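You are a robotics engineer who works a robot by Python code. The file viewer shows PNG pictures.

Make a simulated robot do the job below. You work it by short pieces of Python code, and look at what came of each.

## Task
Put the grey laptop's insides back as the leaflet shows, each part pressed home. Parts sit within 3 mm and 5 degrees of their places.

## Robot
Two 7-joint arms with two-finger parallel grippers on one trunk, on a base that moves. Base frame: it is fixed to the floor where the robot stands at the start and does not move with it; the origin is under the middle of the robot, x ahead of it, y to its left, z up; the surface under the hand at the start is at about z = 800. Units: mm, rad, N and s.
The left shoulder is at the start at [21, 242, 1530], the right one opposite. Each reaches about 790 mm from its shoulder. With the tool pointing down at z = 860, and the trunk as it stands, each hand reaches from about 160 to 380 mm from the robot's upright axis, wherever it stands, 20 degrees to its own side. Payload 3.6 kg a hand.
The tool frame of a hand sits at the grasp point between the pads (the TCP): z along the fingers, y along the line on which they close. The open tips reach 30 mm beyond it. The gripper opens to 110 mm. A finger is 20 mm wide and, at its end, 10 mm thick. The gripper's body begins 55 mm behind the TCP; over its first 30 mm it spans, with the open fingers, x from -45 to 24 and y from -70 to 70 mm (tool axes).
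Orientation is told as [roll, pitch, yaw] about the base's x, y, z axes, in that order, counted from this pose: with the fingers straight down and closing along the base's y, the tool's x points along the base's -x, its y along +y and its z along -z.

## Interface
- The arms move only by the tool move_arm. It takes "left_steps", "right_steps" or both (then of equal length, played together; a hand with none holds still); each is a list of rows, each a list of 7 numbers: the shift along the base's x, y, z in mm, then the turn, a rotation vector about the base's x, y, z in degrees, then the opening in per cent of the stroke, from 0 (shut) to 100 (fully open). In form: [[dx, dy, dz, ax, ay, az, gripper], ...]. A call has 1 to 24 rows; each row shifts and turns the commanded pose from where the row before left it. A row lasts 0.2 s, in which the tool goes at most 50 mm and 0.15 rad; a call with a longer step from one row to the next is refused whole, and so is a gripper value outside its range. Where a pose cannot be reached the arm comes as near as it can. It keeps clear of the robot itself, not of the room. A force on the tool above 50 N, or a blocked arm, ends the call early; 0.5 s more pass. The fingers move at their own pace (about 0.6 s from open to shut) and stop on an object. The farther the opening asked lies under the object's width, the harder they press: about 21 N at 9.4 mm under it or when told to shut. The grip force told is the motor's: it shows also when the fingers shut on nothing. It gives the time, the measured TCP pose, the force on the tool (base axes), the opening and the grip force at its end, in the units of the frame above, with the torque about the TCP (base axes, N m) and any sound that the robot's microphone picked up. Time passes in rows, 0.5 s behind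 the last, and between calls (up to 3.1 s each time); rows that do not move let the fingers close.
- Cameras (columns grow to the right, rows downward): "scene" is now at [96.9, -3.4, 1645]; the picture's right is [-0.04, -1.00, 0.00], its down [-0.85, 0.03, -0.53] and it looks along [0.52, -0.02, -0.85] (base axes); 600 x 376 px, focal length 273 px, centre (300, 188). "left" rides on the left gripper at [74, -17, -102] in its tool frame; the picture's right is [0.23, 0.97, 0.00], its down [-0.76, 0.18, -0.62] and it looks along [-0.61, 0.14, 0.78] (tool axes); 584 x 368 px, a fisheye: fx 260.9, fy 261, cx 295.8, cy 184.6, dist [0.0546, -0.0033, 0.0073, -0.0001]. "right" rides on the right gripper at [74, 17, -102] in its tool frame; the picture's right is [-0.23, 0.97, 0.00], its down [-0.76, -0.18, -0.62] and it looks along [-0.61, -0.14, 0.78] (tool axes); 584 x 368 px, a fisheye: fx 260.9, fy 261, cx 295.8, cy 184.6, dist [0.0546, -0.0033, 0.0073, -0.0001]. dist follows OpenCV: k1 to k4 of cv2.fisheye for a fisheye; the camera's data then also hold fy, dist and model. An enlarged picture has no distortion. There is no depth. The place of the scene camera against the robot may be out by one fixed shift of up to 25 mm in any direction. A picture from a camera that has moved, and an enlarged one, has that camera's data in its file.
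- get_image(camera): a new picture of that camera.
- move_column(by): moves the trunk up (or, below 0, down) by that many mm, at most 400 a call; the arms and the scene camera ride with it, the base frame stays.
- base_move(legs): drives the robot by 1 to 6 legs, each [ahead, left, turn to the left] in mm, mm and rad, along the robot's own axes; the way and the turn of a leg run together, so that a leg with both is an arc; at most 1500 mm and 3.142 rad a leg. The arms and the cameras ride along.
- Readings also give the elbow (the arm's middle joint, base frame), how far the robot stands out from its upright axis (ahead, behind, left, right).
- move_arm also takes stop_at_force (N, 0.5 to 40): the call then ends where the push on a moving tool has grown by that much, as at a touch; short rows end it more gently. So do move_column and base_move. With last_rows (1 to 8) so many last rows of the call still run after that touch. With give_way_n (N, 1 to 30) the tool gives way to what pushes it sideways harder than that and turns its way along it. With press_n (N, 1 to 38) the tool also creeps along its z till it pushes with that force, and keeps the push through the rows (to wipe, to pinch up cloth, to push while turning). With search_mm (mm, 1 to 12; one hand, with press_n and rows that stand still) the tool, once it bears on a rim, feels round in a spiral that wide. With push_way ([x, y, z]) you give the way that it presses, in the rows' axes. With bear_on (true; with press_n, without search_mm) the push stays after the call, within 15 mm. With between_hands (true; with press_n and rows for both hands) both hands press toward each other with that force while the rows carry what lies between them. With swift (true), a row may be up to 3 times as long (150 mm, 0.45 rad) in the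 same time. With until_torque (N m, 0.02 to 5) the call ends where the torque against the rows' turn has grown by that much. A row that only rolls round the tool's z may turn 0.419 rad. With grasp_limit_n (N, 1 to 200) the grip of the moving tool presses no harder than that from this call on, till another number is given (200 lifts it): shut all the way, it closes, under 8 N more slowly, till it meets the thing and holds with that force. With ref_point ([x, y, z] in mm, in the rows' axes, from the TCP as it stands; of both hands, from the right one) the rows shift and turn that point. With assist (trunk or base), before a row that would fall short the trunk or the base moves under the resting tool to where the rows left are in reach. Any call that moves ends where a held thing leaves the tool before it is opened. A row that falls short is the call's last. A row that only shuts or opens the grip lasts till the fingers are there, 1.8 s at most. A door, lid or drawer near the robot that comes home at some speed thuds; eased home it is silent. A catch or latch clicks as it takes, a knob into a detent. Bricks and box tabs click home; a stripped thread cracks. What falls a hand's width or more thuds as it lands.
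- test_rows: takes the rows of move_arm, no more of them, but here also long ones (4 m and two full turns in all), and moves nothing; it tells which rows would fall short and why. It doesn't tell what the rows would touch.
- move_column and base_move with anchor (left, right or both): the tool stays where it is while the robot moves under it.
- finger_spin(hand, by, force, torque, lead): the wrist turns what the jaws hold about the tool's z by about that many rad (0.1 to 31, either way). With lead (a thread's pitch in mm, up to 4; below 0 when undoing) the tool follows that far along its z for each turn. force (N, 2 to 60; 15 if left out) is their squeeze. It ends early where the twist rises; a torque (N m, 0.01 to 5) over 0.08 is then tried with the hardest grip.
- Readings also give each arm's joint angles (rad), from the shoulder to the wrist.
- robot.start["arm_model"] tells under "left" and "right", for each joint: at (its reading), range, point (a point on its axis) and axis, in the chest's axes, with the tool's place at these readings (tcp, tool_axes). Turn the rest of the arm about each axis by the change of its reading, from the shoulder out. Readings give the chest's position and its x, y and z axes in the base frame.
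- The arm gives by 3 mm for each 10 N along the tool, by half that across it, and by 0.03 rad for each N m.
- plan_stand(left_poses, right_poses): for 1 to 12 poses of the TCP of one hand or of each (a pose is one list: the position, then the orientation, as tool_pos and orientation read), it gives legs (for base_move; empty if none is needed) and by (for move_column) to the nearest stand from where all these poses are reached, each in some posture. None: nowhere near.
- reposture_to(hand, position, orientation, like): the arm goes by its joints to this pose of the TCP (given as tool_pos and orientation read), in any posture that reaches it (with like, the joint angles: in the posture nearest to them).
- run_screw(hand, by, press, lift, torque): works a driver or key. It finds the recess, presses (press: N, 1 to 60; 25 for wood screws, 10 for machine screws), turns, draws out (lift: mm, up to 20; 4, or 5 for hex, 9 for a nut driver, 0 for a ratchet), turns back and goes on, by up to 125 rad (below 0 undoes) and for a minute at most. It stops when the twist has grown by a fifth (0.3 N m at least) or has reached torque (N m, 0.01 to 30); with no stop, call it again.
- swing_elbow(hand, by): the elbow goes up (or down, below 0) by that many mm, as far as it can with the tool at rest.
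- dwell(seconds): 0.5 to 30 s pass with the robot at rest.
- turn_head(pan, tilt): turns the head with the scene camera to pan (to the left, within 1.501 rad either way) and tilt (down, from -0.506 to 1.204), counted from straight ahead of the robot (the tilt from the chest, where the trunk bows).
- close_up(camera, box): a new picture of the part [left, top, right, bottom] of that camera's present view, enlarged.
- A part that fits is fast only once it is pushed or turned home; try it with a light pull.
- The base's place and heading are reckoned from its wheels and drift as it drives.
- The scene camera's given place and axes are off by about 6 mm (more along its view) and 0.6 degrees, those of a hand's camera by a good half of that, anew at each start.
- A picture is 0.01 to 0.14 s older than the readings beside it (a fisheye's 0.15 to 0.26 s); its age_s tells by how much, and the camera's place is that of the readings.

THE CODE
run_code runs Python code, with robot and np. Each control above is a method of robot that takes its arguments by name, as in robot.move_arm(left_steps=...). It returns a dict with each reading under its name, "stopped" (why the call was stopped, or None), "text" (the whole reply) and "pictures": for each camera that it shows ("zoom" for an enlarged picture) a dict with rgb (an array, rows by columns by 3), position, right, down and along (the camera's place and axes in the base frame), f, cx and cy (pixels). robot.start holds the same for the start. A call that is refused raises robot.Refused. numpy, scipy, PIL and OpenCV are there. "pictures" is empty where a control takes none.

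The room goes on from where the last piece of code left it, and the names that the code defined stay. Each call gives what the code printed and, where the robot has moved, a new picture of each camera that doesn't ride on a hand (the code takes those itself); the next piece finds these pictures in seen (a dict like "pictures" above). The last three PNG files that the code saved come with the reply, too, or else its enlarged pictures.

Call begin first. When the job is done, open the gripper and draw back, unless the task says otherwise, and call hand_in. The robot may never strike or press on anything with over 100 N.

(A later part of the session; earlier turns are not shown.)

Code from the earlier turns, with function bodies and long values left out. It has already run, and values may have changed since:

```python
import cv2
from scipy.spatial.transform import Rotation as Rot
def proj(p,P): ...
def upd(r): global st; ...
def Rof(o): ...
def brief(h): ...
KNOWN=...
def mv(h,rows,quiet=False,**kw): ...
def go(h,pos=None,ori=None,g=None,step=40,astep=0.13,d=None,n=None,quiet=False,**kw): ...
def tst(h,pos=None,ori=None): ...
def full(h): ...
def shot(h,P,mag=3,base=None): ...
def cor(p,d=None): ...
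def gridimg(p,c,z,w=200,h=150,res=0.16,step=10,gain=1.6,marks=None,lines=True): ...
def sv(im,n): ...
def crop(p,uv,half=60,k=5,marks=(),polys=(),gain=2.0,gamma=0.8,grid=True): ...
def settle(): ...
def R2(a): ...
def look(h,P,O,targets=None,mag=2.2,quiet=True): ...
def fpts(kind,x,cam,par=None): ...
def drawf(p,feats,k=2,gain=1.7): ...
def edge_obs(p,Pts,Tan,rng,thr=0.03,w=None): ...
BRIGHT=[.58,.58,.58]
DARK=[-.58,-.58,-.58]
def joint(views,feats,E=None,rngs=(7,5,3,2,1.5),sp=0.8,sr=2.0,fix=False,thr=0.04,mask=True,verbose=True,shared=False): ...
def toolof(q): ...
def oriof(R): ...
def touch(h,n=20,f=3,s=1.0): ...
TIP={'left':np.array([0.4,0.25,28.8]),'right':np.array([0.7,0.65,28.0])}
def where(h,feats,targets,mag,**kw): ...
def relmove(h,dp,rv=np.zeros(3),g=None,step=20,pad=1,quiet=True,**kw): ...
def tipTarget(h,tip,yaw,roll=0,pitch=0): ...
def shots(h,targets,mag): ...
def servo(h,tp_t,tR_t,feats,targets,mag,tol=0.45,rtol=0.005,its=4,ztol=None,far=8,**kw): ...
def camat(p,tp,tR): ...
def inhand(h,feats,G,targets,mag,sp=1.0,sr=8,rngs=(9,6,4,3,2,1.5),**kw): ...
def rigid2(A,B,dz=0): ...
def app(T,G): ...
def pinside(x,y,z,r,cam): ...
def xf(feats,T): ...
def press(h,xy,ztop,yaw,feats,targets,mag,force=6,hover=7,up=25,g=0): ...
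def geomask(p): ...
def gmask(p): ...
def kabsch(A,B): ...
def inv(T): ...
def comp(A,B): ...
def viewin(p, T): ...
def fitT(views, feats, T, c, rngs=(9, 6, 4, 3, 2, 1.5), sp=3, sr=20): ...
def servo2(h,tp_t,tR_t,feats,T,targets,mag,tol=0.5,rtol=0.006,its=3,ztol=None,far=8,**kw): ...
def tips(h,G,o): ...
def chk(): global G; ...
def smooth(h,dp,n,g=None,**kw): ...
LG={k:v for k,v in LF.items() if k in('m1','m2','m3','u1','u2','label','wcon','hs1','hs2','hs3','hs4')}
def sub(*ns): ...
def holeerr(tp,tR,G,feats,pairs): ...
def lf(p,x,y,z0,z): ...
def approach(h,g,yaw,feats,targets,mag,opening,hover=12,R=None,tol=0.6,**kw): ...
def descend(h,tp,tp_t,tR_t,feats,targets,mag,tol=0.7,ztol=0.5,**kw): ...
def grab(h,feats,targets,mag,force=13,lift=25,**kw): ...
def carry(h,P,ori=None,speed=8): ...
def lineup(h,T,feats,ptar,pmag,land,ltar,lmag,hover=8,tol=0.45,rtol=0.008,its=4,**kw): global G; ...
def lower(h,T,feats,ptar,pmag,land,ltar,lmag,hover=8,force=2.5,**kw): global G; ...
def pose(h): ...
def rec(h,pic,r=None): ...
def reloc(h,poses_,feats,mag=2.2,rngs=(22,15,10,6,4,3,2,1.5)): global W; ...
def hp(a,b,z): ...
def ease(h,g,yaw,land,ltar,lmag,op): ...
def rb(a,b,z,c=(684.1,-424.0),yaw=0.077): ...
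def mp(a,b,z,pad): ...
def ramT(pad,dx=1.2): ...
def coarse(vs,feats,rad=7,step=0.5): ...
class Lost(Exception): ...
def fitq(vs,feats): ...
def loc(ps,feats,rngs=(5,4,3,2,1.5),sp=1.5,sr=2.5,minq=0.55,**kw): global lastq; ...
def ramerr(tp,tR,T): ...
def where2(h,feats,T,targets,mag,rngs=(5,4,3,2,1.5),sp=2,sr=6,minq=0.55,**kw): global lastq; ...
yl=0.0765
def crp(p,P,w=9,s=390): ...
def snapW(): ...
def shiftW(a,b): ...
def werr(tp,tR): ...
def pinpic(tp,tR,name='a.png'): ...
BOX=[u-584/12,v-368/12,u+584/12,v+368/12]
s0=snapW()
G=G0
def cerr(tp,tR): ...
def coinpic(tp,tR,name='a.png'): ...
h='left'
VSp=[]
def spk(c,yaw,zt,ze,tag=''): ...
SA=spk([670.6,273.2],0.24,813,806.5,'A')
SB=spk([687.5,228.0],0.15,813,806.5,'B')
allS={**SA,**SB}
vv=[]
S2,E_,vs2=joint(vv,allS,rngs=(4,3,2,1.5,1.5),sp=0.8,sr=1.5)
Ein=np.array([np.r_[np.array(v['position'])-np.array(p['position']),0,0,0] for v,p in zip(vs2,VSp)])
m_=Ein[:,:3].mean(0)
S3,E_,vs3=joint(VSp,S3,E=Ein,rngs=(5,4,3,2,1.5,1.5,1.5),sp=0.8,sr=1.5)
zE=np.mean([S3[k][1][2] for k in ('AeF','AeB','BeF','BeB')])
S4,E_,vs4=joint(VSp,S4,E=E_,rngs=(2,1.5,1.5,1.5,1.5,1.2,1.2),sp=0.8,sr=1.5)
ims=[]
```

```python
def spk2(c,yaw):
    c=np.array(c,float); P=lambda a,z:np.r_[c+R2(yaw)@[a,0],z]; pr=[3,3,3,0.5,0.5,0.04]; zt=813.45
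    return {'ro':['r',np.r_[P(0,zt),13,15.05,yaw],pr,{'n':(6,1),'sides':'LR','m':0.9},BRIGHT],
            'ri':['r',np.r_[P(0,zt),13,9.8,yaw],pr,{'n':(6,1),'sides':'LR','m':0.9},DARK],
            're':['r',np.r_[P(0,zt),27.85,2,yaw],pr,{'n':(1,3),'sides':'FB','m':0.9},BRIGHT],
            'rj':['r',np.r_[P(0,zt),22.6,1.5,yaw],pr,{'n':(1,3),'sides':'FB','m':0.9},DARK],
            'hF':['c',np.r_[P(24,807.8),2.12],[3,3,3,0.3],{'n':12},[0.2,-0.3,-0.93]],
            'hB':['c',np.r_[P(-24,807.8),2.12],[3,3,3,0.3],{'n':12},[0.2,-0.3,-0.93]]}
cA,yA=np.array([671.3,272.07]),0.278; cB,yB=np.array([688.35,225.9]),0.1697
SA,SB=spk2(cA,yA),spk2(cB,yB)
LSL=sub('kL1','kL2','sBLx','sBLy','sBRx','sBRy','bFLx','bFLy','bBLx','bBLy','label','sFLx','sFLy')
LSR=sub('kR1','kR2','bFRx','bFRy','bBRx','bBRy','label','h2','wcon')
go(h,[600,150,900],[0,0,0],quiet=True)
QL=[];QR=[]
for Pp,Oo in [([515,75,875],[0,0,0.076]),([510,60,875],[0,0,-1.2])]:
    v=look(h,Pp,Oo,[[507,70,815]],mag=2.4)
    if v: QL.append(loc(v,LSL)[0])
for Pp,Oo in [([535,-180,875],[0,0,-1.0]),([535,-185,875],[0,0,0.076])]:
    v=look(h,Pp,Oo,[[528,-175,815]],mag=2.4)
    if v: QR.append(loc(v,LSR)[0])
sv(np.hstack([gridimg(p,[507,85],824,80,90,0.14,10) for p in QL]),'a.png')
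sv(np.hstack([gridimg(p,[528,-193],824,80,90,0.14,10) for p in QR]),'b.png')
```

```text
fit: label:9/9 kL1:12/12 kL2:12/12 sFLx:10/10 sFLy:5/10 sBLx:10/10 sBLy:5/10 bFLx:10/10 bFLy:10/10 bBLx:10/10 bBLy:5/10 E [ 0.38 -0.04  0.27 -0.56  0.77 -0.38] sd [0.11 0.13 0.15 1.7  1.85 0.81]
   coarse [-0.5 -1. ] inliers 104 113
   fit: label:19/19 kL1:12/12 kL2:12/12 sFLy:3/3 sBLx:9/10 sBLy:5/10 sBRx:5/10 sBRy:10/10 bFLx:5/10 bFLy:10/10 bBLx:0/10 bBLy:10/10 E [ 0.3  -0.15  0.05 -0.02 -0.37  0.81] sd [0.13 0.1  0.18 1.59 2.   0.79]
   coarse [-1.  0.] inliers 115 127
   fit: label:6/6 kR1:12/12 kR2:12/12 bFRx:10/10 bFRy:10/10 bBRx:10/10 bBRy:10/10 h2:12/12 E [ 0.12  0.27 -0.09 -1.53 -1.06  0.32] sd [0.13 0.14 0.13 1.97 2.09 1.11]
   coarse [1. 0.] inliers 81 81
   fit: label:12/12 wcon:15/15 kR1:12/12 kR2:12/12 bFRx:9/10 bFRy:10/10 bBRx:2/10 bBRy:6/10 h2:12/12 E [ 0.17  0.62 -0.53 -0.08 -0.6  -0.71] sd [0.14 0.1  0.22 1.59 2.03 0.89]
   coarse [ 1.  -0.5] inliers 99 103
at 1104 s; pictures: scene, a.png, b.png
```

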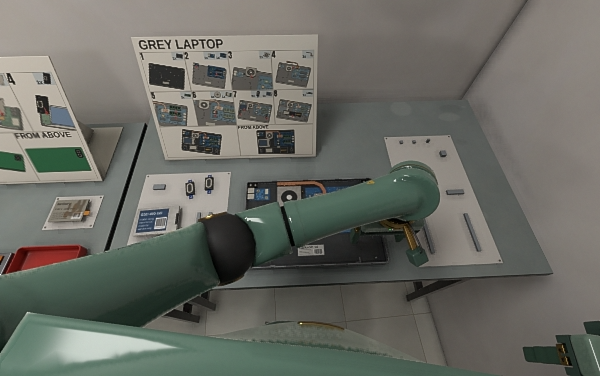

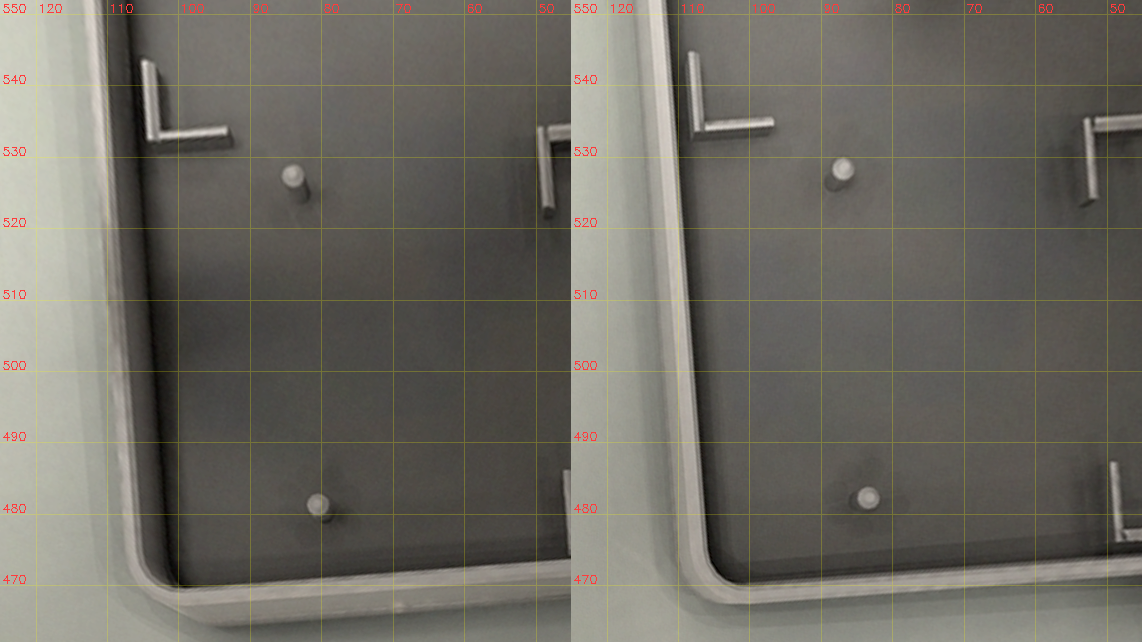

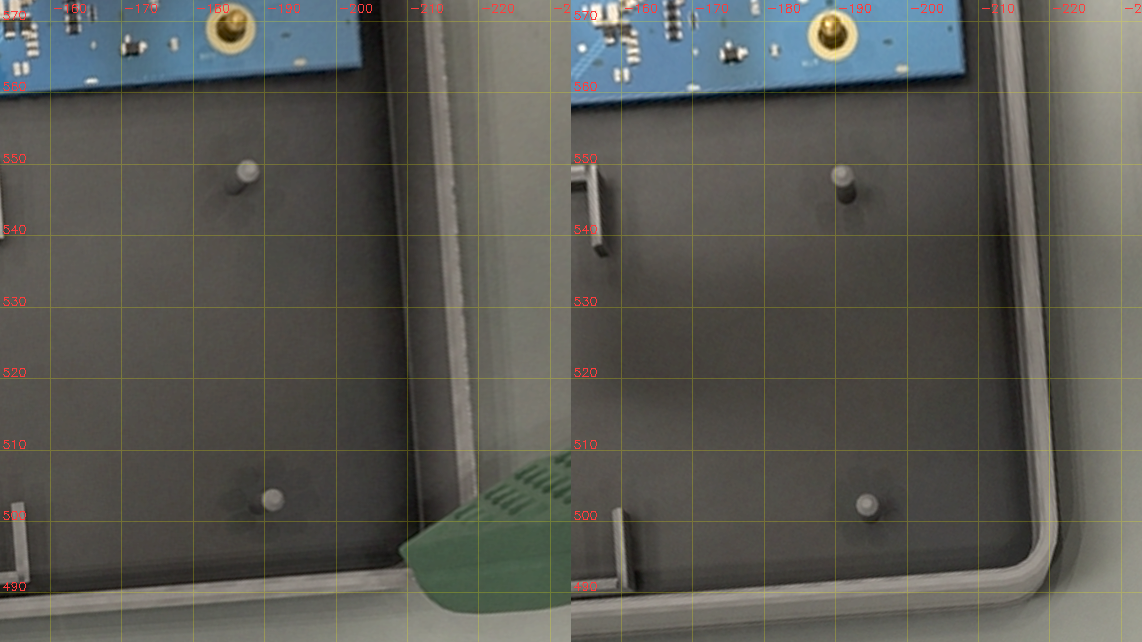

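```python
go(h,[560,-100,900],quiet=True); go(h,[640,200,885],[0,0,0.17],g=30/1.1,quiet=True); settle()
f=full(h); tp0,tR0=toolof(cor(f)); z=cor(shot(h,tp0+tR0@[5,0,15],2.6,f))
ys=np.arange(-45,45,0.08); zs=np.arange(-15,35,0.08); Y,Z=np.meshgrid(ys,zs)
ims=[]
for x_ in (10.4,):
    P=np.c_[np.full(Y.size,x_),Y.ravel()+0.25,Z.ravel()]@tR0.T+tp0; uv=proj(z,P).astype(np.float32)
    im=cv2.remap(z['rgb'],uv[:,0].reshape(Y.shape),uv[:,1].reshape(Y.shape),cv2.INTER_CUBIC); im=np.clip((im/255.)**0.7*400,0,255).astype(np.uint8)
    for y_ in range(-40,45,5): u=int((y_+45)/0.08); cv2.line(im,(u,0),(u,im.shape[0]),(255,255,0),1); cv2.putText(im,str(y_),(u+2,12),0,0.4,(255,0,0),1)
    for z_ in range(-10,35,5): v=int((z_+15)/0.08); cv2.line(im,(0,v),(im.shape[1],v),(255,255,0),1); cv2.putText(im,str(z_),(2,v-2),0,0.4,(255,0,0),1)
    ims.append(im)
sv(ims[0],'a.png'); print(brief(h))
sv(np.hstack([gridimg(p,cB,813.4,36,64,0.1,5) for p in vs4[:3]]),'b.png')
```

```text
left pos [638.6, 202.8, 886.6] ori [0.005, -0.001, 0.174] F [-0.2, 0.4, 0.2] T [0.02, 0.0, 0.01] open 30.3 gf 0.0 elbow [407.3, 373.6, 1092.7]
at 1107 s; pictures: scene, a.png, b.png
```

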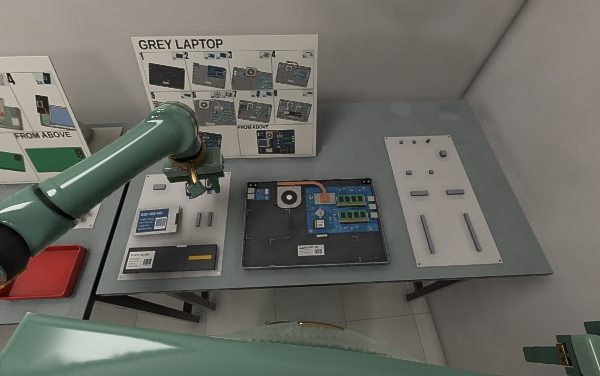

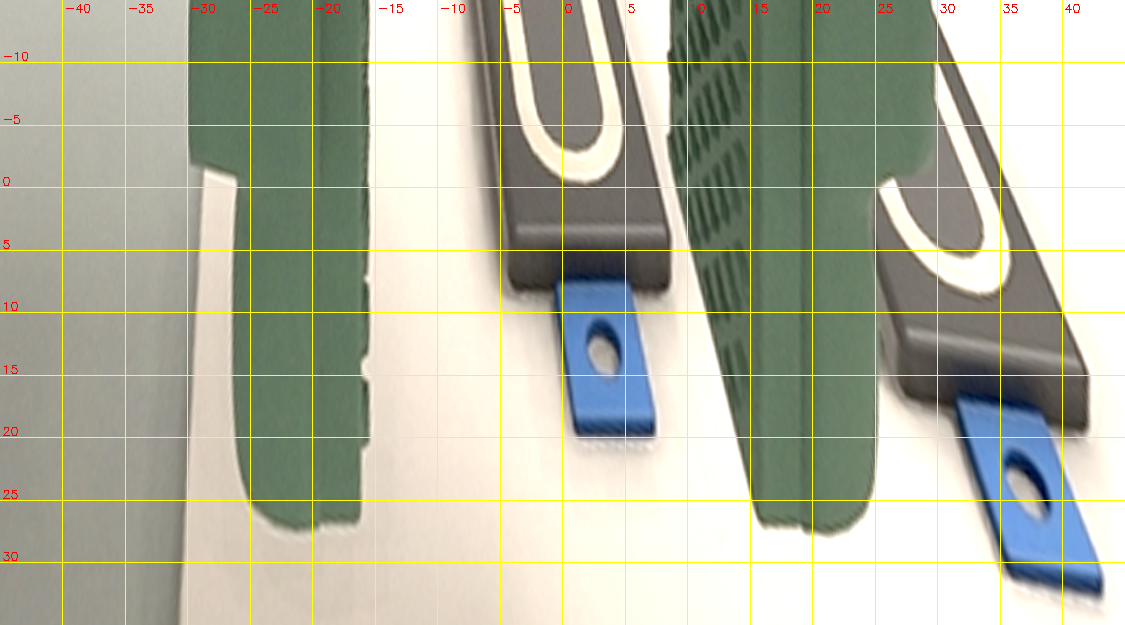

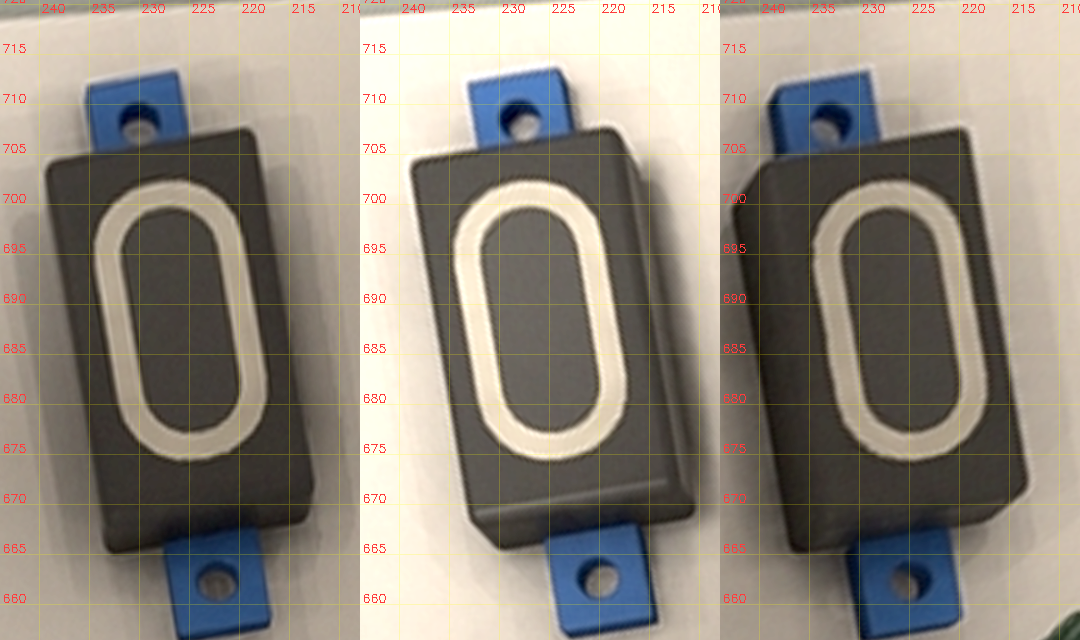

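```python
def pickspk(SF_,c,y):
    global G,s0,BOX
    c3=np.r_[c,811]
    (tp,tR,q),tp_t,tR_t=approach(h,np.r_[c,809.0],y,SF_,[c3],2.8,30,hover=14)
    tp,tR,q=descend(h,tp,tp_t,tR_t,SF_,[c3],2.8,tol=0.7,ztol=0.7)
    print(tp+tR@TIP[h],oriof(tR),brief(h)); return q
q=pickspk(SB,cB,yB)
sv(drawf(q[0],SB,2),'a.png')
```

```text
every row is in reach
   fit: ro:12/12 ri:12/12 re:6/6 rj:6/6 hF:9/12 hB:12/12 E [ 0.15 -0.12  0.75 -0.01  0.37 -1.78] sd [0.14 0.12 0.32 2.45 2.36 1.73]
   coarse [-1.5  1.5] inliers 57 60
   err [-3.2  -0.9  -0.39] [ 2.3 -0.2 -2. ]
   err [-0.42  0.12 -0.08] [ 2.4 -0.7 -2. ]
   fit: ro:12/12 ri:12/12 re:6/6 rj:6/6 hF:8/10 hB:12/12 E [ 0.03 -0.01  0.69 -0.16  0.38 -1.13] sd [0.14 0.09 0.29 2.44 2.32 1.68]
   coarse [-1.  1.] inliers 57 60
   err [ 0.07 -0.19 -0.68] [ 0.6 -0.2 -0.9]
[688.27 226.07 809.68] [-0.    0.    0.17] left pos [689.2, 226.7, 837.0] ori [-0.003, 0.0, 0.172] F [0.2, -0.2, -0.1] T [-0.03, 0.01, 0.01] open 30.3 gf 0.2 elbow [428.7, 345.2, 1087.9]
at 1114 s; pictures: scene, a.png
```

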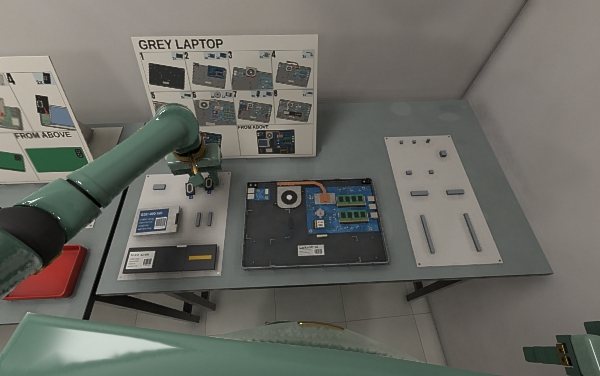

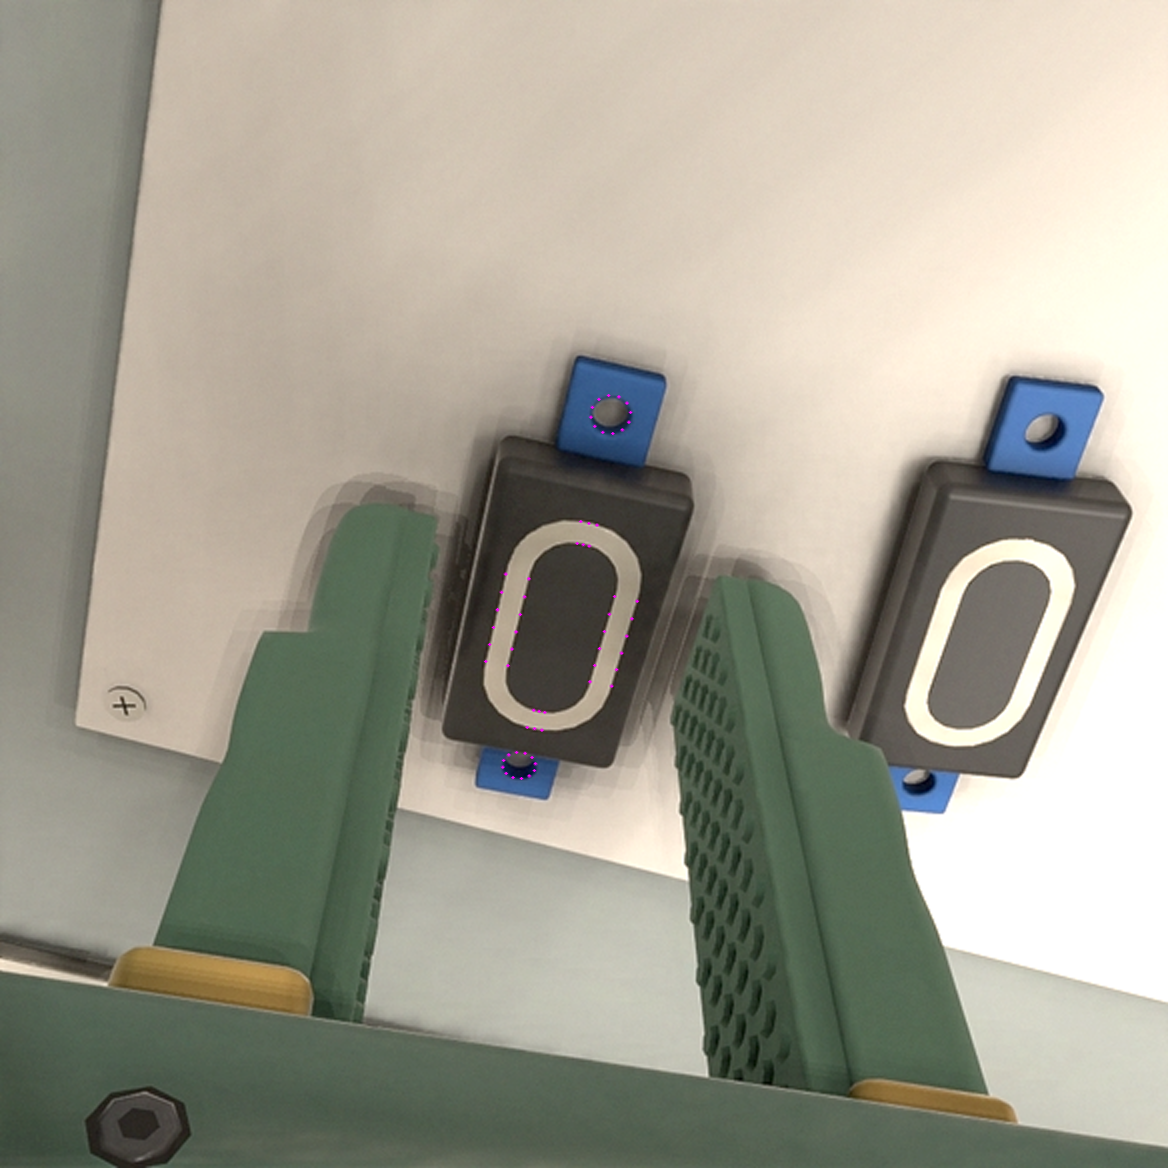

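```python
relmove(h,[0,0,-1.0])
cB3=np.r_[cB,811]
G,q=grab(h,SB,[cB3],2.8,force=10,lift=30)
def spkT(k1,k2,c,y):
    a,b=LG[k1][1][:2],LG[k2][1][:2]; ys=np.arctan2(a[1]-b[1],a[0]-b[0]); R=Rot.from_euler('z',ys-y).as_matrix()
    return R,np.r_[(a+b)/2,812.75]-R@np.r_[c,804.8]
def serr(tp,tR,T,c,y):
    Tn=comp((tR,tp),inv((G[1],G[0]))); P=np.array([np.r_[c+R2(y)@[a,0],804.8] for a in (24,-24)])
    return (P@Tn[0].T+Tn[1]-(P@T[0].T+T[1])).round(2)
if G is not None:
    TSR=spkT('kR1','kR2',cB,yB); tp_t,tR_t=app(TSR,G); print(tp_t,oriof(tR_t),tips(h,G,22))
    t=tst(h,np.r_[tp_t[:2],868],oriof(tR_t)); print(t)
    if 'every' in t:
        ok=carry(h,np.r_[tp_t[:2],868],oriof(tR_t),speed=9)
        LSRt=[[505,-170,815],[555,-170,815]]
        tp,tR,q=where(h,LSR,LSRt,2.6); print(tp-tp_t)
        sv(np.hstack([drawf(v,LSR,1) for v in q]),'a.png')
```

```text
left pos [688.2, 226.3, 835.2] ori [-0.003, -0.001, 0.17] F [0.0, -1.2, 0.9] T [-0.01, -0.03, -0.01] open 21.6 gf 10.2 elbow [432.6, 344.7, 1084.7]
   fit: ro:12/12 ri:12/12 re:6/6 rj:6/6 hF:9/10 hB:12/12 E [  0.24   0.33   0.56  -1.43   2.72 -10.05] sd [0.14 0.17 0.37 6.53 4.96 2.18]
   coarse [-1.  0.] inliers 57 60
after 4 mm [0.   0.06 0.08] [-3.53  1.83  0.6 ]
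   fit: ro:12/12 ri:12/12 re:6/6 rj:6/6 hF:7/7 hB:11/12 E [ 0.13  0.09 -0.31 -0.92 -1.96 -1.06] sd [0.14 0.17 0.35 6.6  4.88 2.4 ]
after lift [ 0.13  0.15 -0.23] [-4.76  0.04 -0.47]
left pos [688.0, 226.6, 866.4] ori [-0.003, -0.001, 0.17] F [0.1, 0.3, -0.3] T [-0.01, -0.03, -0.03] open 21.6 gf 10.1 elbow [430.3, 352.5, 1091.0]
[ 528.68 -191.79  845.05] [-0.01  0.    0.07] [808.34 808.4  808.19 808.25]
every row is in reach
left pos [530.0, -191.2, 865.7] ori [-0.011, 0.0, 0.07] F [-0.2, 0.7, -0.7] T [0.01, -0.02, 0.03] open 21.6 gf 10.1 elbow [430.1, 80.8, 1074.6]
   fit: label:15/15 wcon:29/29 kR2:24/24 bBRx:0/20 bBRy:11/20 h2:9/13 E [ 0.18  0.39 -0.47 -0.29 -0.14  1.29] sd [0.1  0.07 0.25 1.55 1.87 0.76]
   coarse [ 1.5 -2. ] inliers 112 155
[ 2.92 -0.88 21.79]
at 1133 s; pictures: scene, a.png
```

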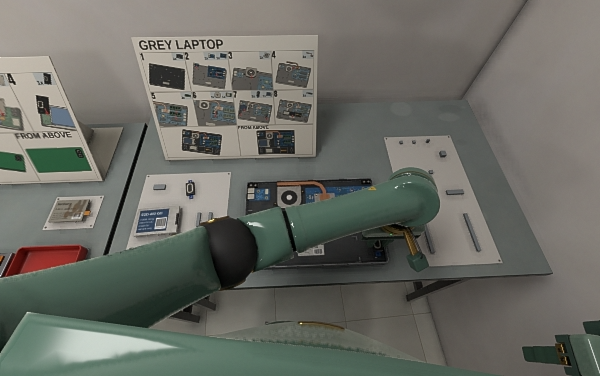

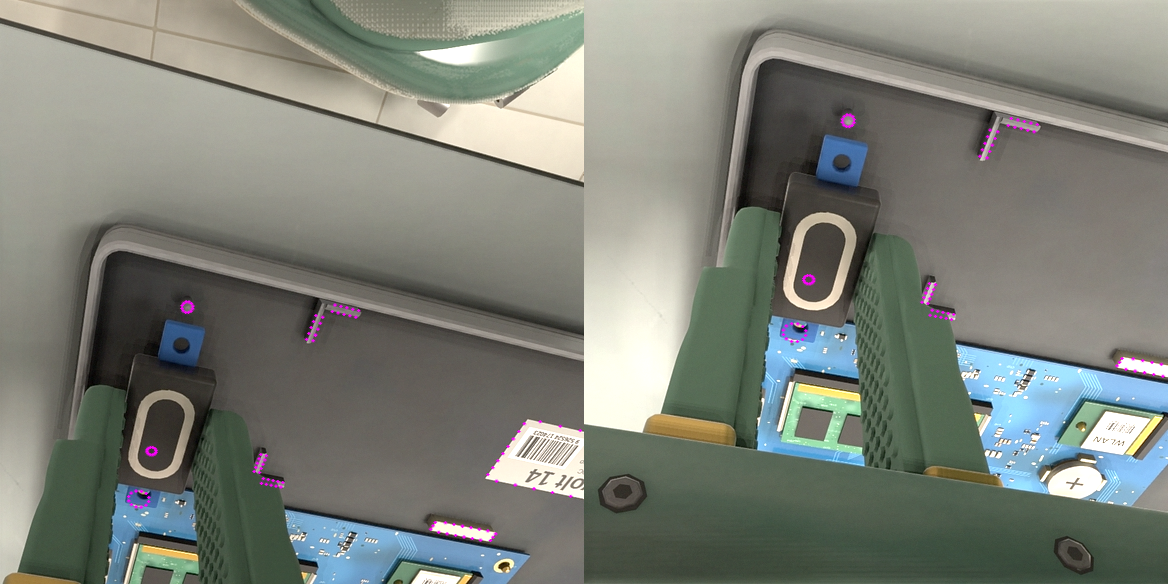

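```python
LSR=sub('kR2','bBRx','bBRy','label','wcon','h1'); LSRt=[[520,-175,815],[535,-75,815]]
def spkpic(tp,tR,c,y,ks,name='a.png'):
    f=camat(full(h),tp,tR); Tn=comp((tR,tp),inv((G[1],G[0]))); ims=[]
    for a,k in zip((24,-24),ks):
        Pk=np.r_[LG[k][1][:2],818]; z=camat(shot(h,Pk,6,f),tp,tR)
        Fs={'pin':LG[k],'hole':['c',np.r_[Tn[0]@np.r_[c+R2(y)@[a,0],807.8]+Tn[1],2.12],None,None]}
        im=drawf(z,Fs,3,1.7); u,v=((proj(z,Pk)[0]+0.5)*3).astype(int); im=np.pad(im,((400,400),(400,400),(0,0))); ims.append(im[v+400-300:v+400+300,u+400-290:u+400+290])
    sv(np.hstack(ims),name)
tp,tR,q=lineup(h,TSR,SB,[cB3],2.8,LSR,LSRt,2.6,hover=9,tol=0.4,rtol=0.007)
print(serr(tp,tR,TSR,cB,yB),tips(h,(tp,tR),22)); spkpic(tp,tR,cB,yB,('kR1','kR2'))
sv(np.hstack([drawf(v,LSR,1) for v in q]),'b.png')
```

```text
hold change [-0.33 -0.03  0.51] [-3.56  0.17  3.43]
   fit: label:36/36 wcon:36/36 kR2:4/7 bBRx:10/20 bBRy:10/20 h1:17/17 E [-0.23 -0.58  0.52  1.24 -0.98  0.28] sd [0.12 0.11 0.35 1.66 1.76 0.69]
   coarse [ 1.5 -1. ] inliers 113 141
   err [-0.31  0.27 -0.68] [-1.4  2.7  1.4]
   err [0.47 0.35 0.8 ] [-1.   2.6  1.6]
   err [-0.66 -0.34 -0.08] [-1.1  1.4  1.8]
   err [-0.09 -0.28  0.83] [-2.5  2.3  0.3]
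[[0.16 0.35 8.22]
 [0.16 0.37 8.11]] [825.   825.02 824.82 824.84]
at 1142 s; pictures: scene, a.png, b.png
```

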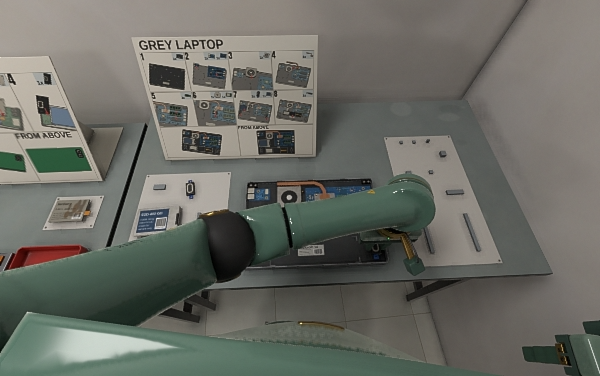

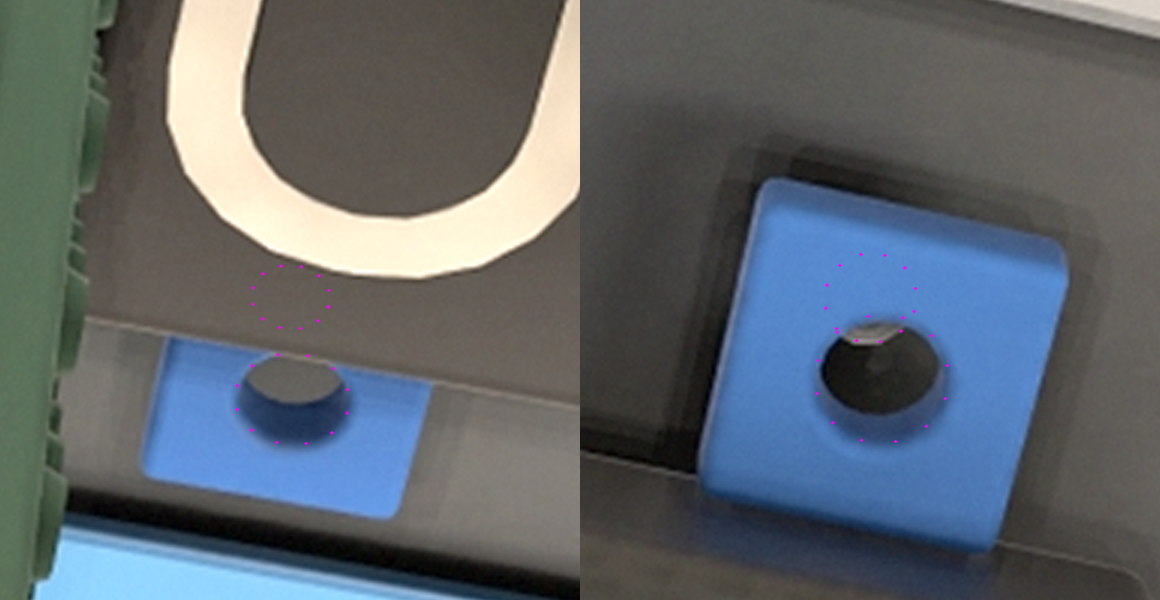

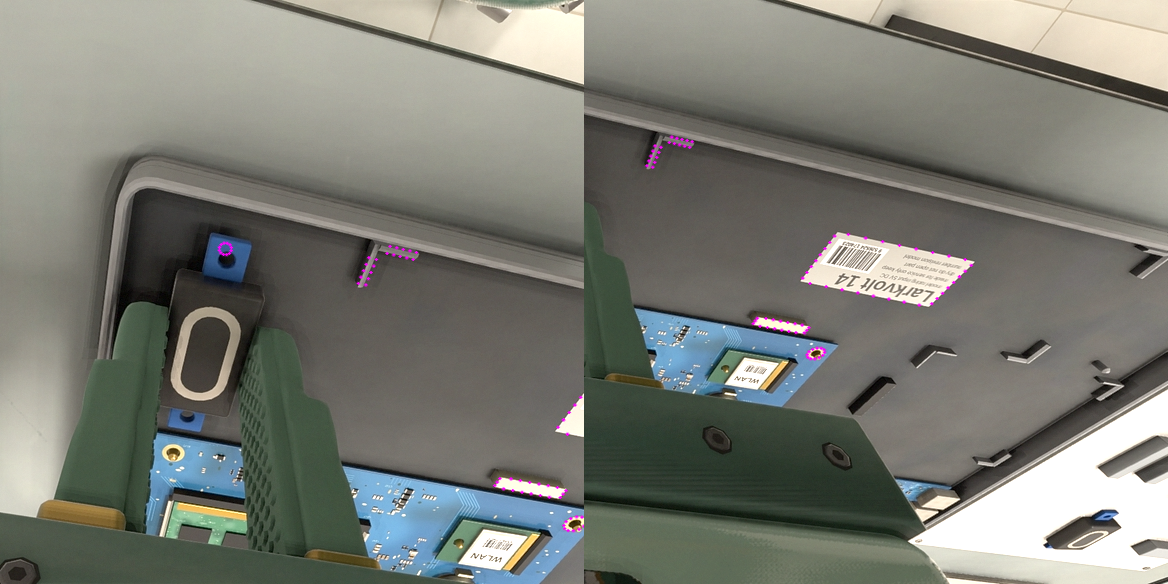

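```python
LSR=sub('h2','bBRx','bBRy','label','wcon','h1'); LSRt=[[545,-175,815],[535,-75,815]]
def lowerspk(T,c,y,L,Lt,goal=1.0,maxstep=2.5,n=8):
    tp,tR,q=where(h,L,Lt,2.6,verbose=False); e=serr(tp,tR,T,c,y); print(e.ravel())
    for k in range(n):
        m=e.mean(0); lat=np.abs(e[:,:2]).max()
        dz=0 if (lat>0.55 and m[2]>5.5) else max(goal-m[2],-maxstep)
        r=relmove(h,np.r_[-m[:2]*0.6,dz],step=0.6,stop_at_force=2.2)
        tp,tR,q=where(h,L,Lt,2.6,verbose=False); e=serr(tp,tR,T,c,y); print(e.ravel(),tips(h,(tp,tR),22).mean())
        if r['stopped'] or e[:,2].mean()<goal+0.5: break
    print(brief(h)); return tp,tR,q
tp,tR,q=lowerspk(TSR,cB,yB,LSR,LSRt,goal=4.0)
spkpic(tp,tR,cB,yB,('kR1','kR2'))
```

```text
[0.31 0.35 8.34 0.31 0.33 8.25]
[-0.17  0.15  6.19 -0.17  0.12  6.13] 822.9124999999999
  >> stopped in row 5 (left hand): the force on the tool changed by as much as was asked; the commanded pose now lies on the row's line, as far along as the tool got
[ 0.47 -0.44  4.19  0.47 -0.5   4.18] 820.9375
left pos [527.9, -190.0, 850.2] ori [-0.011, 0.0, 0.07] F [-1.3, -0.7, 0.2] T [0.04, 0.03, -0.02] open 21.6 gf 9.9 elbow [440.2, 86.6, 1074.0]
at 1147 s; pictures: scene, a.png
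```

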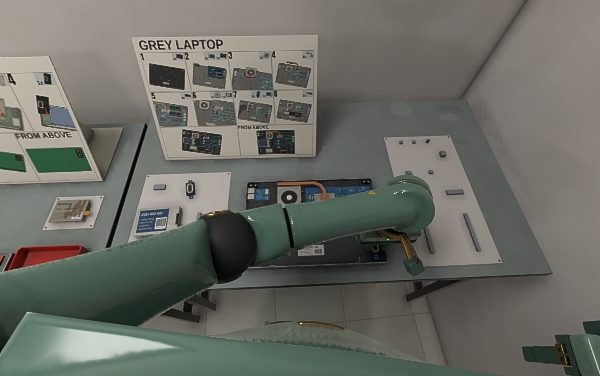

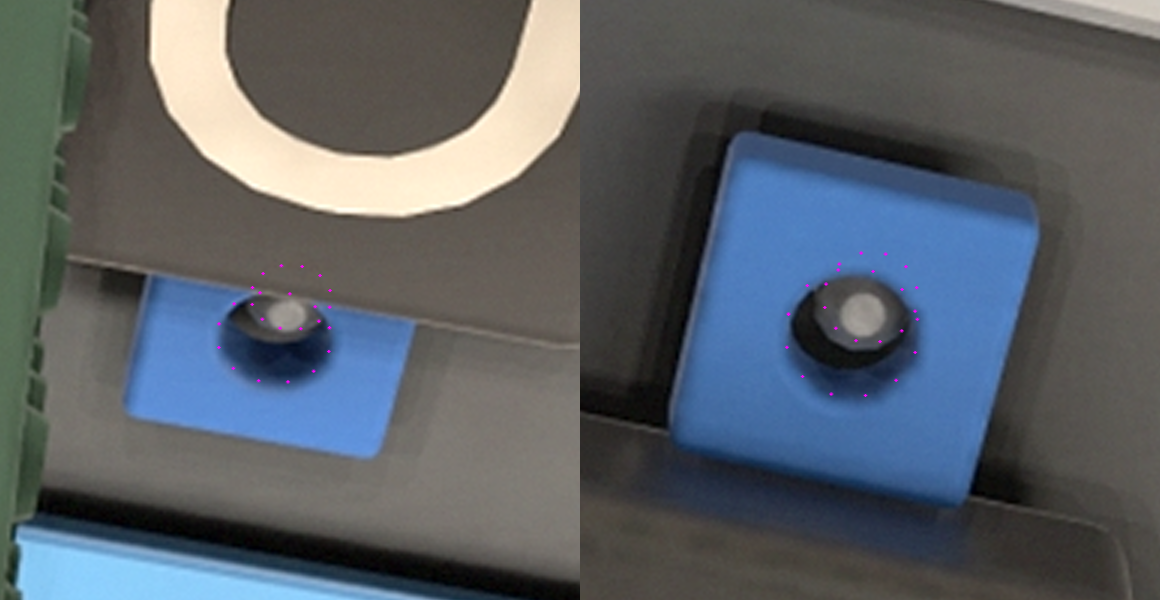

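```python
tp,tR,q=lowerspk(TSR,cB,yB,LSR,LSRt,goal=0.6,maxstep=2,n=5)
spkpic(tp,tR,cB,yB,('kR1','kR2'))
G2,_=inhand(h,SB,G,[cB3],2.8,verbose=False); print(G2[0]-G[0],(oriof(G2[1])-oriof(G[1]))*1000)
```

```text
[ 0.46 -0.46  4.2   0.46 -0.51  4.19]
[ 0.29 -0.2   2.8   0.29 -0.23  2.75] 819.5325
[0.34 0.06 0.8  0.34 0.04 0.76] 817.5325
left pos [526.3, -190.5, 845.6] ori [-0.011, 0.0, 0.07] F [-0.6, -0.1, 0.4] T [0.01, 0.03, 0.01] open 21.6 gf 9.9 elbow [436.0, 83.5, 1077.6]
[-0.04  0.    0.22] [-1.11  5.64 -1.62]
at 1151 s; pictures: scene, a.png
```

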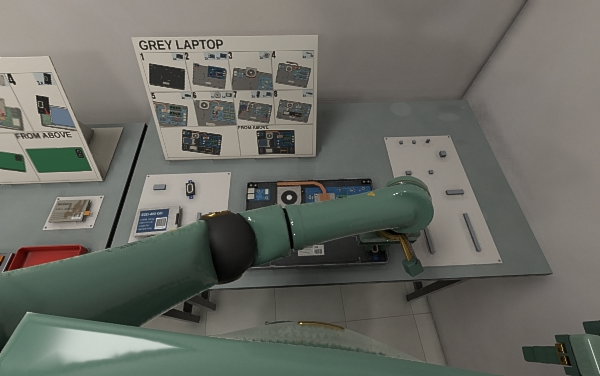

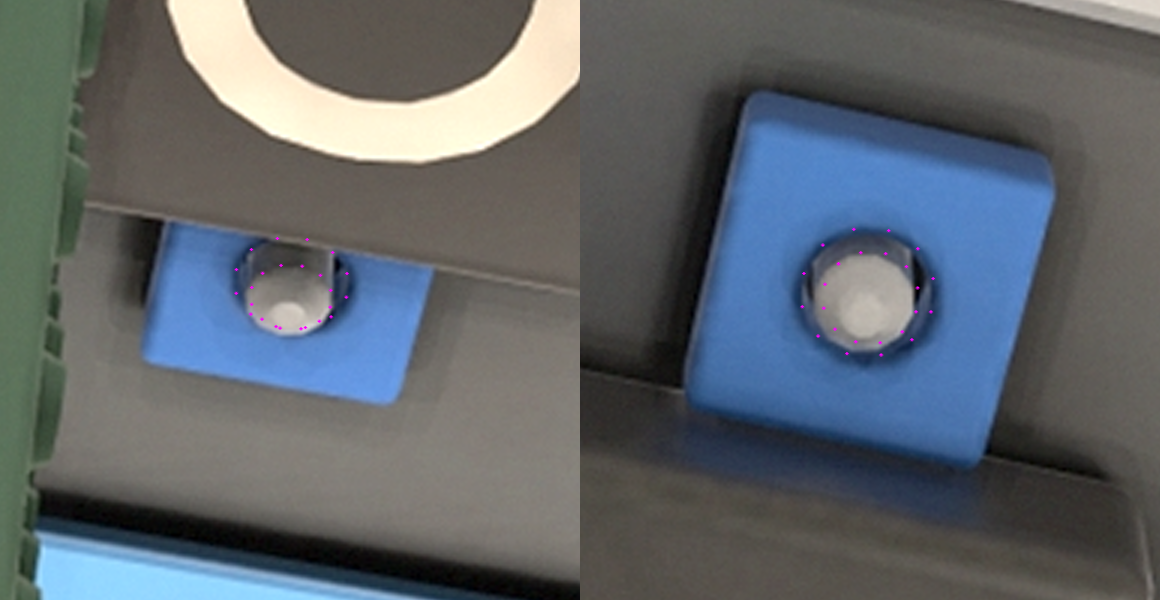

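```python
mv(h,[[0,0,0,0,0,0,25/1.1]]*6)
r=relmove(h,[0,0,16],step=1.5); print(brief(h))
mv(h,[[0,0,0,0,0,0,0]]*6,grasp_limit_n=16,quiet=True)
cR=(LG['kR1'][1][:2]+LG['kR2'][1][:2])/2
q=press(h,cR,821.4,yl,LSR,LSRt,2.6,force=6)
sv(np.hstack([drawf(v,LSR,1) for v in q]),'a.png')
```

```text
left pos [526.4, -190.4, 845.2] ori [-0.011, 0.002, 0.07] F [0.0, -0.3, 0.1] T [0.06, 0.03, -0.02] open 24.7 gf 0.0 elbow [436.0, 83.5, 1077.6]
left pos [526.7, -189.6, 862.1] ori [-0.011, 0.002, 0.07] F [-0.1, 0.5, 0.6] T [0.01, 0.0, 0.01] open 24.7 gf 0.1 elbow [439.2, 88.1, 1078.5]
   fit: wcon:28/28 bBRx:10/19 bBRy:10/20 label:32/32 h1:11/12 E [ 0.42 -0.14 -0.42  1.03  0.02 -1.41] sd [0.16 0.12 0.39 1.79 1.93 0.92]
   coarse [0. 0.] inliers 97 112
   err [ 0.29 -0.24 -0.76] [3.1 1.1 2. ]
  >> stopped in row 17 (left hand): the force on the tool changed by as much as was asked; the commanded pose now lies on the row's line, as far along as the tool got
left pos [527.6, -190.1, 849.3] ori [-0.004, -0.001, 0.077] F [0.4, -0.4, 0.9] T [0.02, 0.0, 0.03] open 0.0 gf 6.3 elbow [438.3, 84.3, 1077.3]
tip [ 527.96 -192.15  820.68]
left pos [527.4, -190.3, 849.3] ori [-0.002, -0.001, 0.077] F [-0.9, 1.3, 6.2] T [0.1, 0.07, -0.02] open 0.0 gf 6.9 elbow [435.2, 83.3, 1074.6]
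tip after [ 527.8  -192.26  820.63]
at 1170 s; pictures: scene, a.png
```

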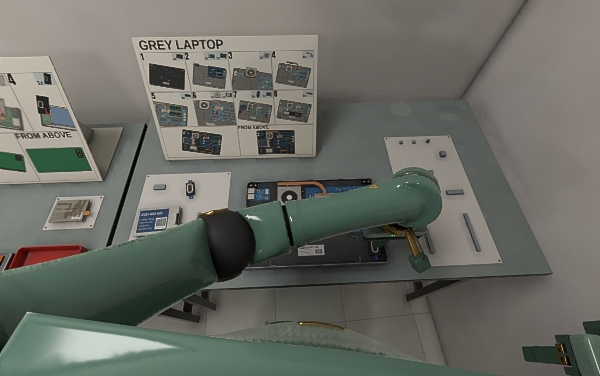

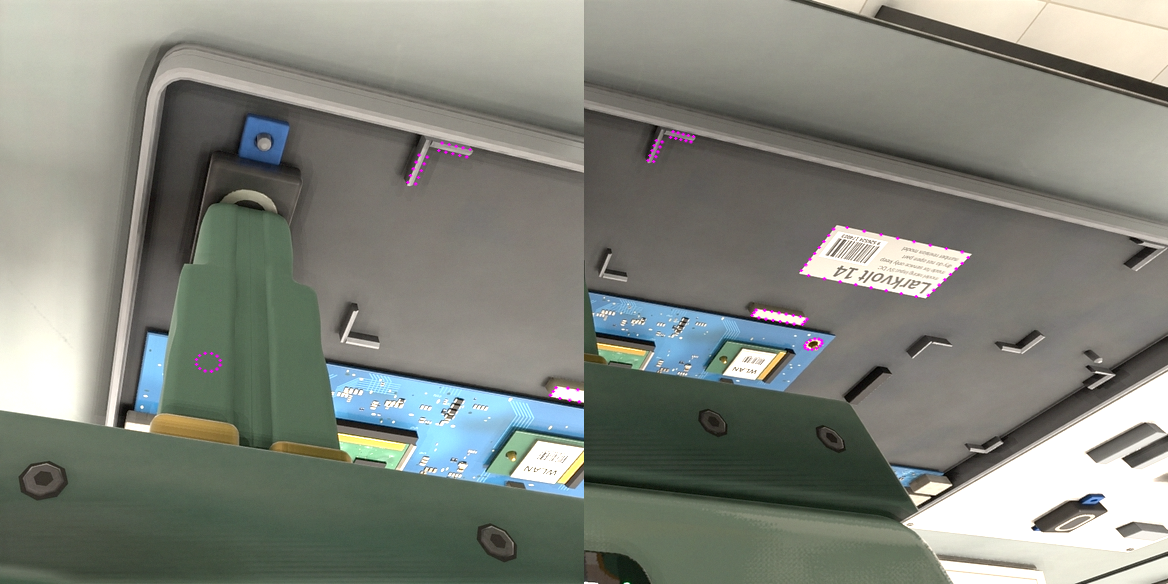

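```python
mv(h,[[0,0,0,0,0,0,60]]*4,quiet=True)
LSR2=sub('h2','bBRx','bBRy','bFRx','bFRy','label','wcon','h1')
tp,tR,q=where(h,LSR2,LSRt,2.6)
qq=camat(shot(h,np.r_[cR,818],3.5),tp,tR)
Tm4=fitT([qq],{k:SB[k] for k in ('ro','ri','re','rj','hB')},TSR,cB3,rngs=(5,4,3,2,1.5),sp=[2,2,1.5],sr=[30,30,30]); print(Tm4[0]@cB3+Tm4[1]-(TSR[0]@cB3+TSR[1]),Rot.from_matrix(Tm4[0]@TSR[0].T).as_rotvec()*1000)
sv(drawf(qq,xf(SB,TSR),2),'a.png')
```

```text
fit: wcon:32/32 bFRx:20/20 bFRy:6/6 bBRx:10/20 bBRy:10/20 h2:12/12 label:32/32 h1:11/12 E [ 0.33 -0.38  0.54  1.2  -0.09  1.46] sd [0.14 0.09 0.23 1.22 1.78 0.78]
   coarse [1. 1.] inliers 137 154
   fit: ro:12/12 ri:12/12 re:6/6 rj:6/6 hB:7/12 E [-0.29  0.01  0.03 -7.52  8.08 -0.57] sd [ 0.26  0.13  0.56 23.35 11.45  5.61]
[ 0.28 -0.04 -0.03] [ 6.73 -8.75  0.57]
at 1172 s; pictures: scene, a.png
```

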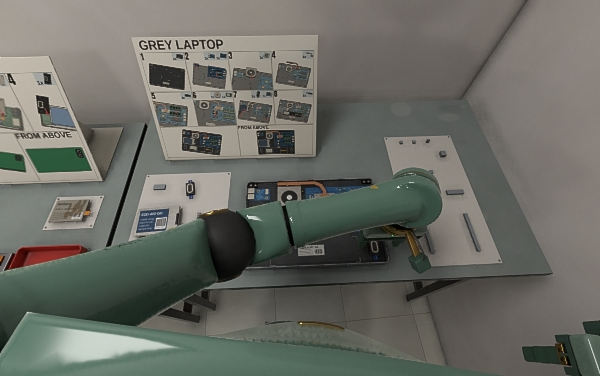

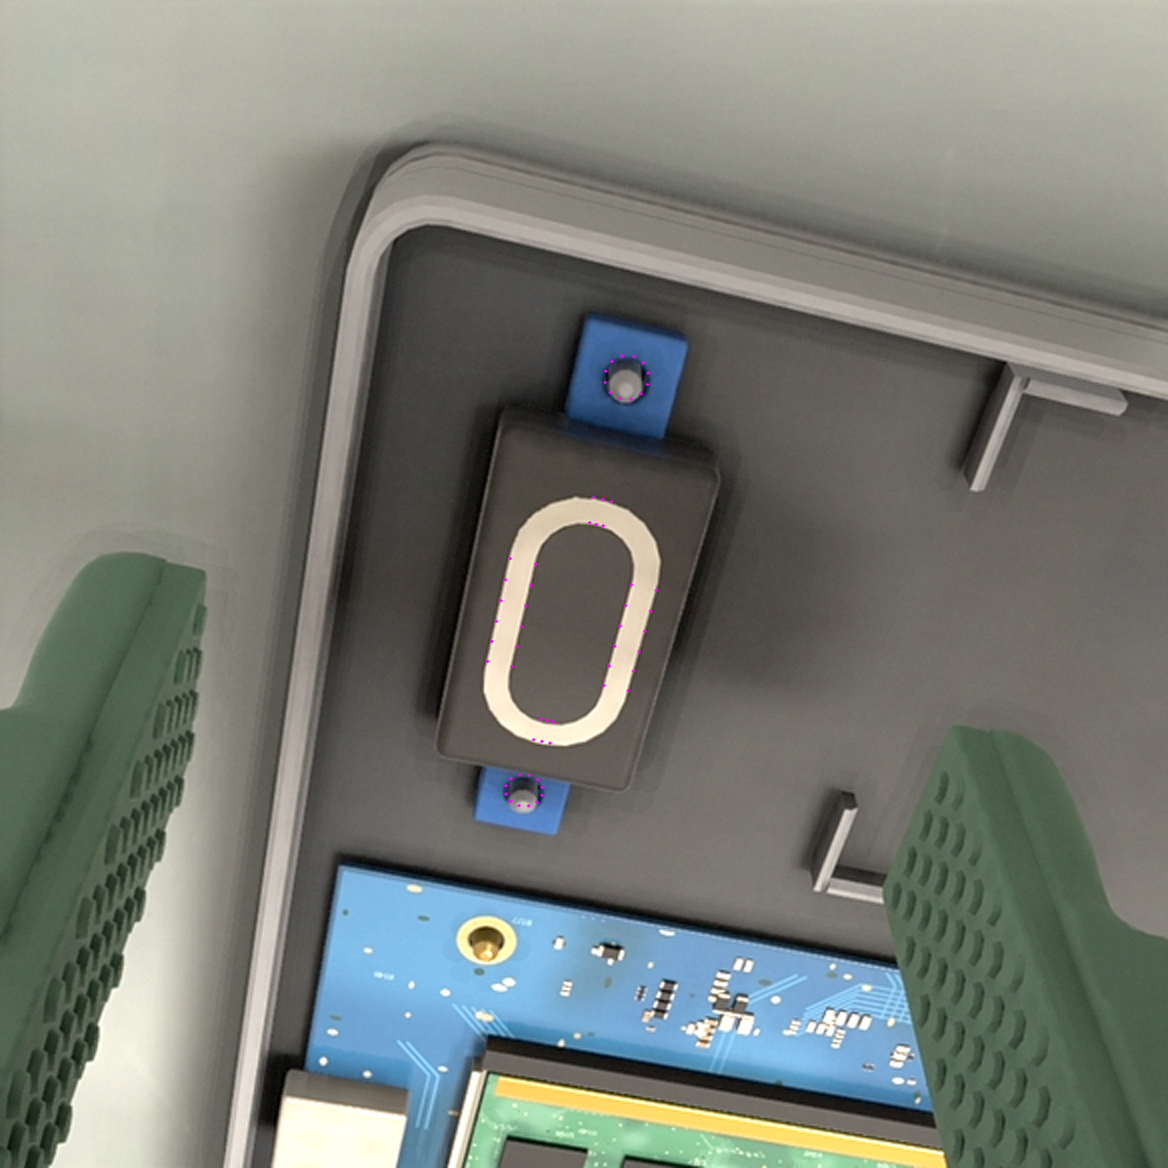

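```python
print(KNOWN)
HEARD=[]
_upd0=upd
def upd(r):
    for l in r.get('text','').split('\n'):
        if l.startswith('heard'): HEARD.append((r.get('time'),l)); print('   [[',l,']]')
    return _upd0(r)
mv(h,[[0,0,0,0,0,0,0]]*6,quiet=True)
q=press(h,cR,821.0,yl,LSR,LSRt,2.6,force=11)
```

```text
('time_s', 'left_', 'right_', 'trunk travel', 'robot x', 'stands out', 'chest', 'head pan', 'left joints allow', 'right joints allow')
   fit: wcon:28/28 bBRx:10/20 bBRy:10/20 label:32/32 h1:11/12 E [ 0.2  -0.36  0.02  1.02 -0.16 -0.91] sd [0.14 0.13 0.38 1.77 1.93 0.86]
   coarse [0.  0.5] inliers 91 112
   err [-1.17  0.03  0.85] [ 1.  -0.   2.4]
   err [-0.61  0.19 -0.02] [ 2.6 -2.5  1. ]
  >> stopped in row 17 (left hand): the force on the tool changed by as much as was asked; the commanded pose now lies on the row's line, as far along as the tool got
left pos [527.3, -191.6, 850.2] ori [-0.002, -0.001, 0.077] F [-0.9, 0.1, 1.2] T [0.02, 0.0, 0.02] open 0.0 gf 16.5 elbow [435.2, 82.9, 1075.9]
tip [ 527.5  -192.32  820.65]
left pos [527.3, -191.6, 850.2] ori [-0.004, -0.001, 0.077] F [-1.6, 0.2, 10.6] T [0.1, 0.01, 0.03] open 0.0 gf 16.4 elbow [433.0, 81.2, 1077.3]
tip after [ 527.51 -192.33  820.6 ]
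at 1189 s; pictures: scene, 2518_zoom.png, 2522_zoom.png, 2523_zoom.png
```

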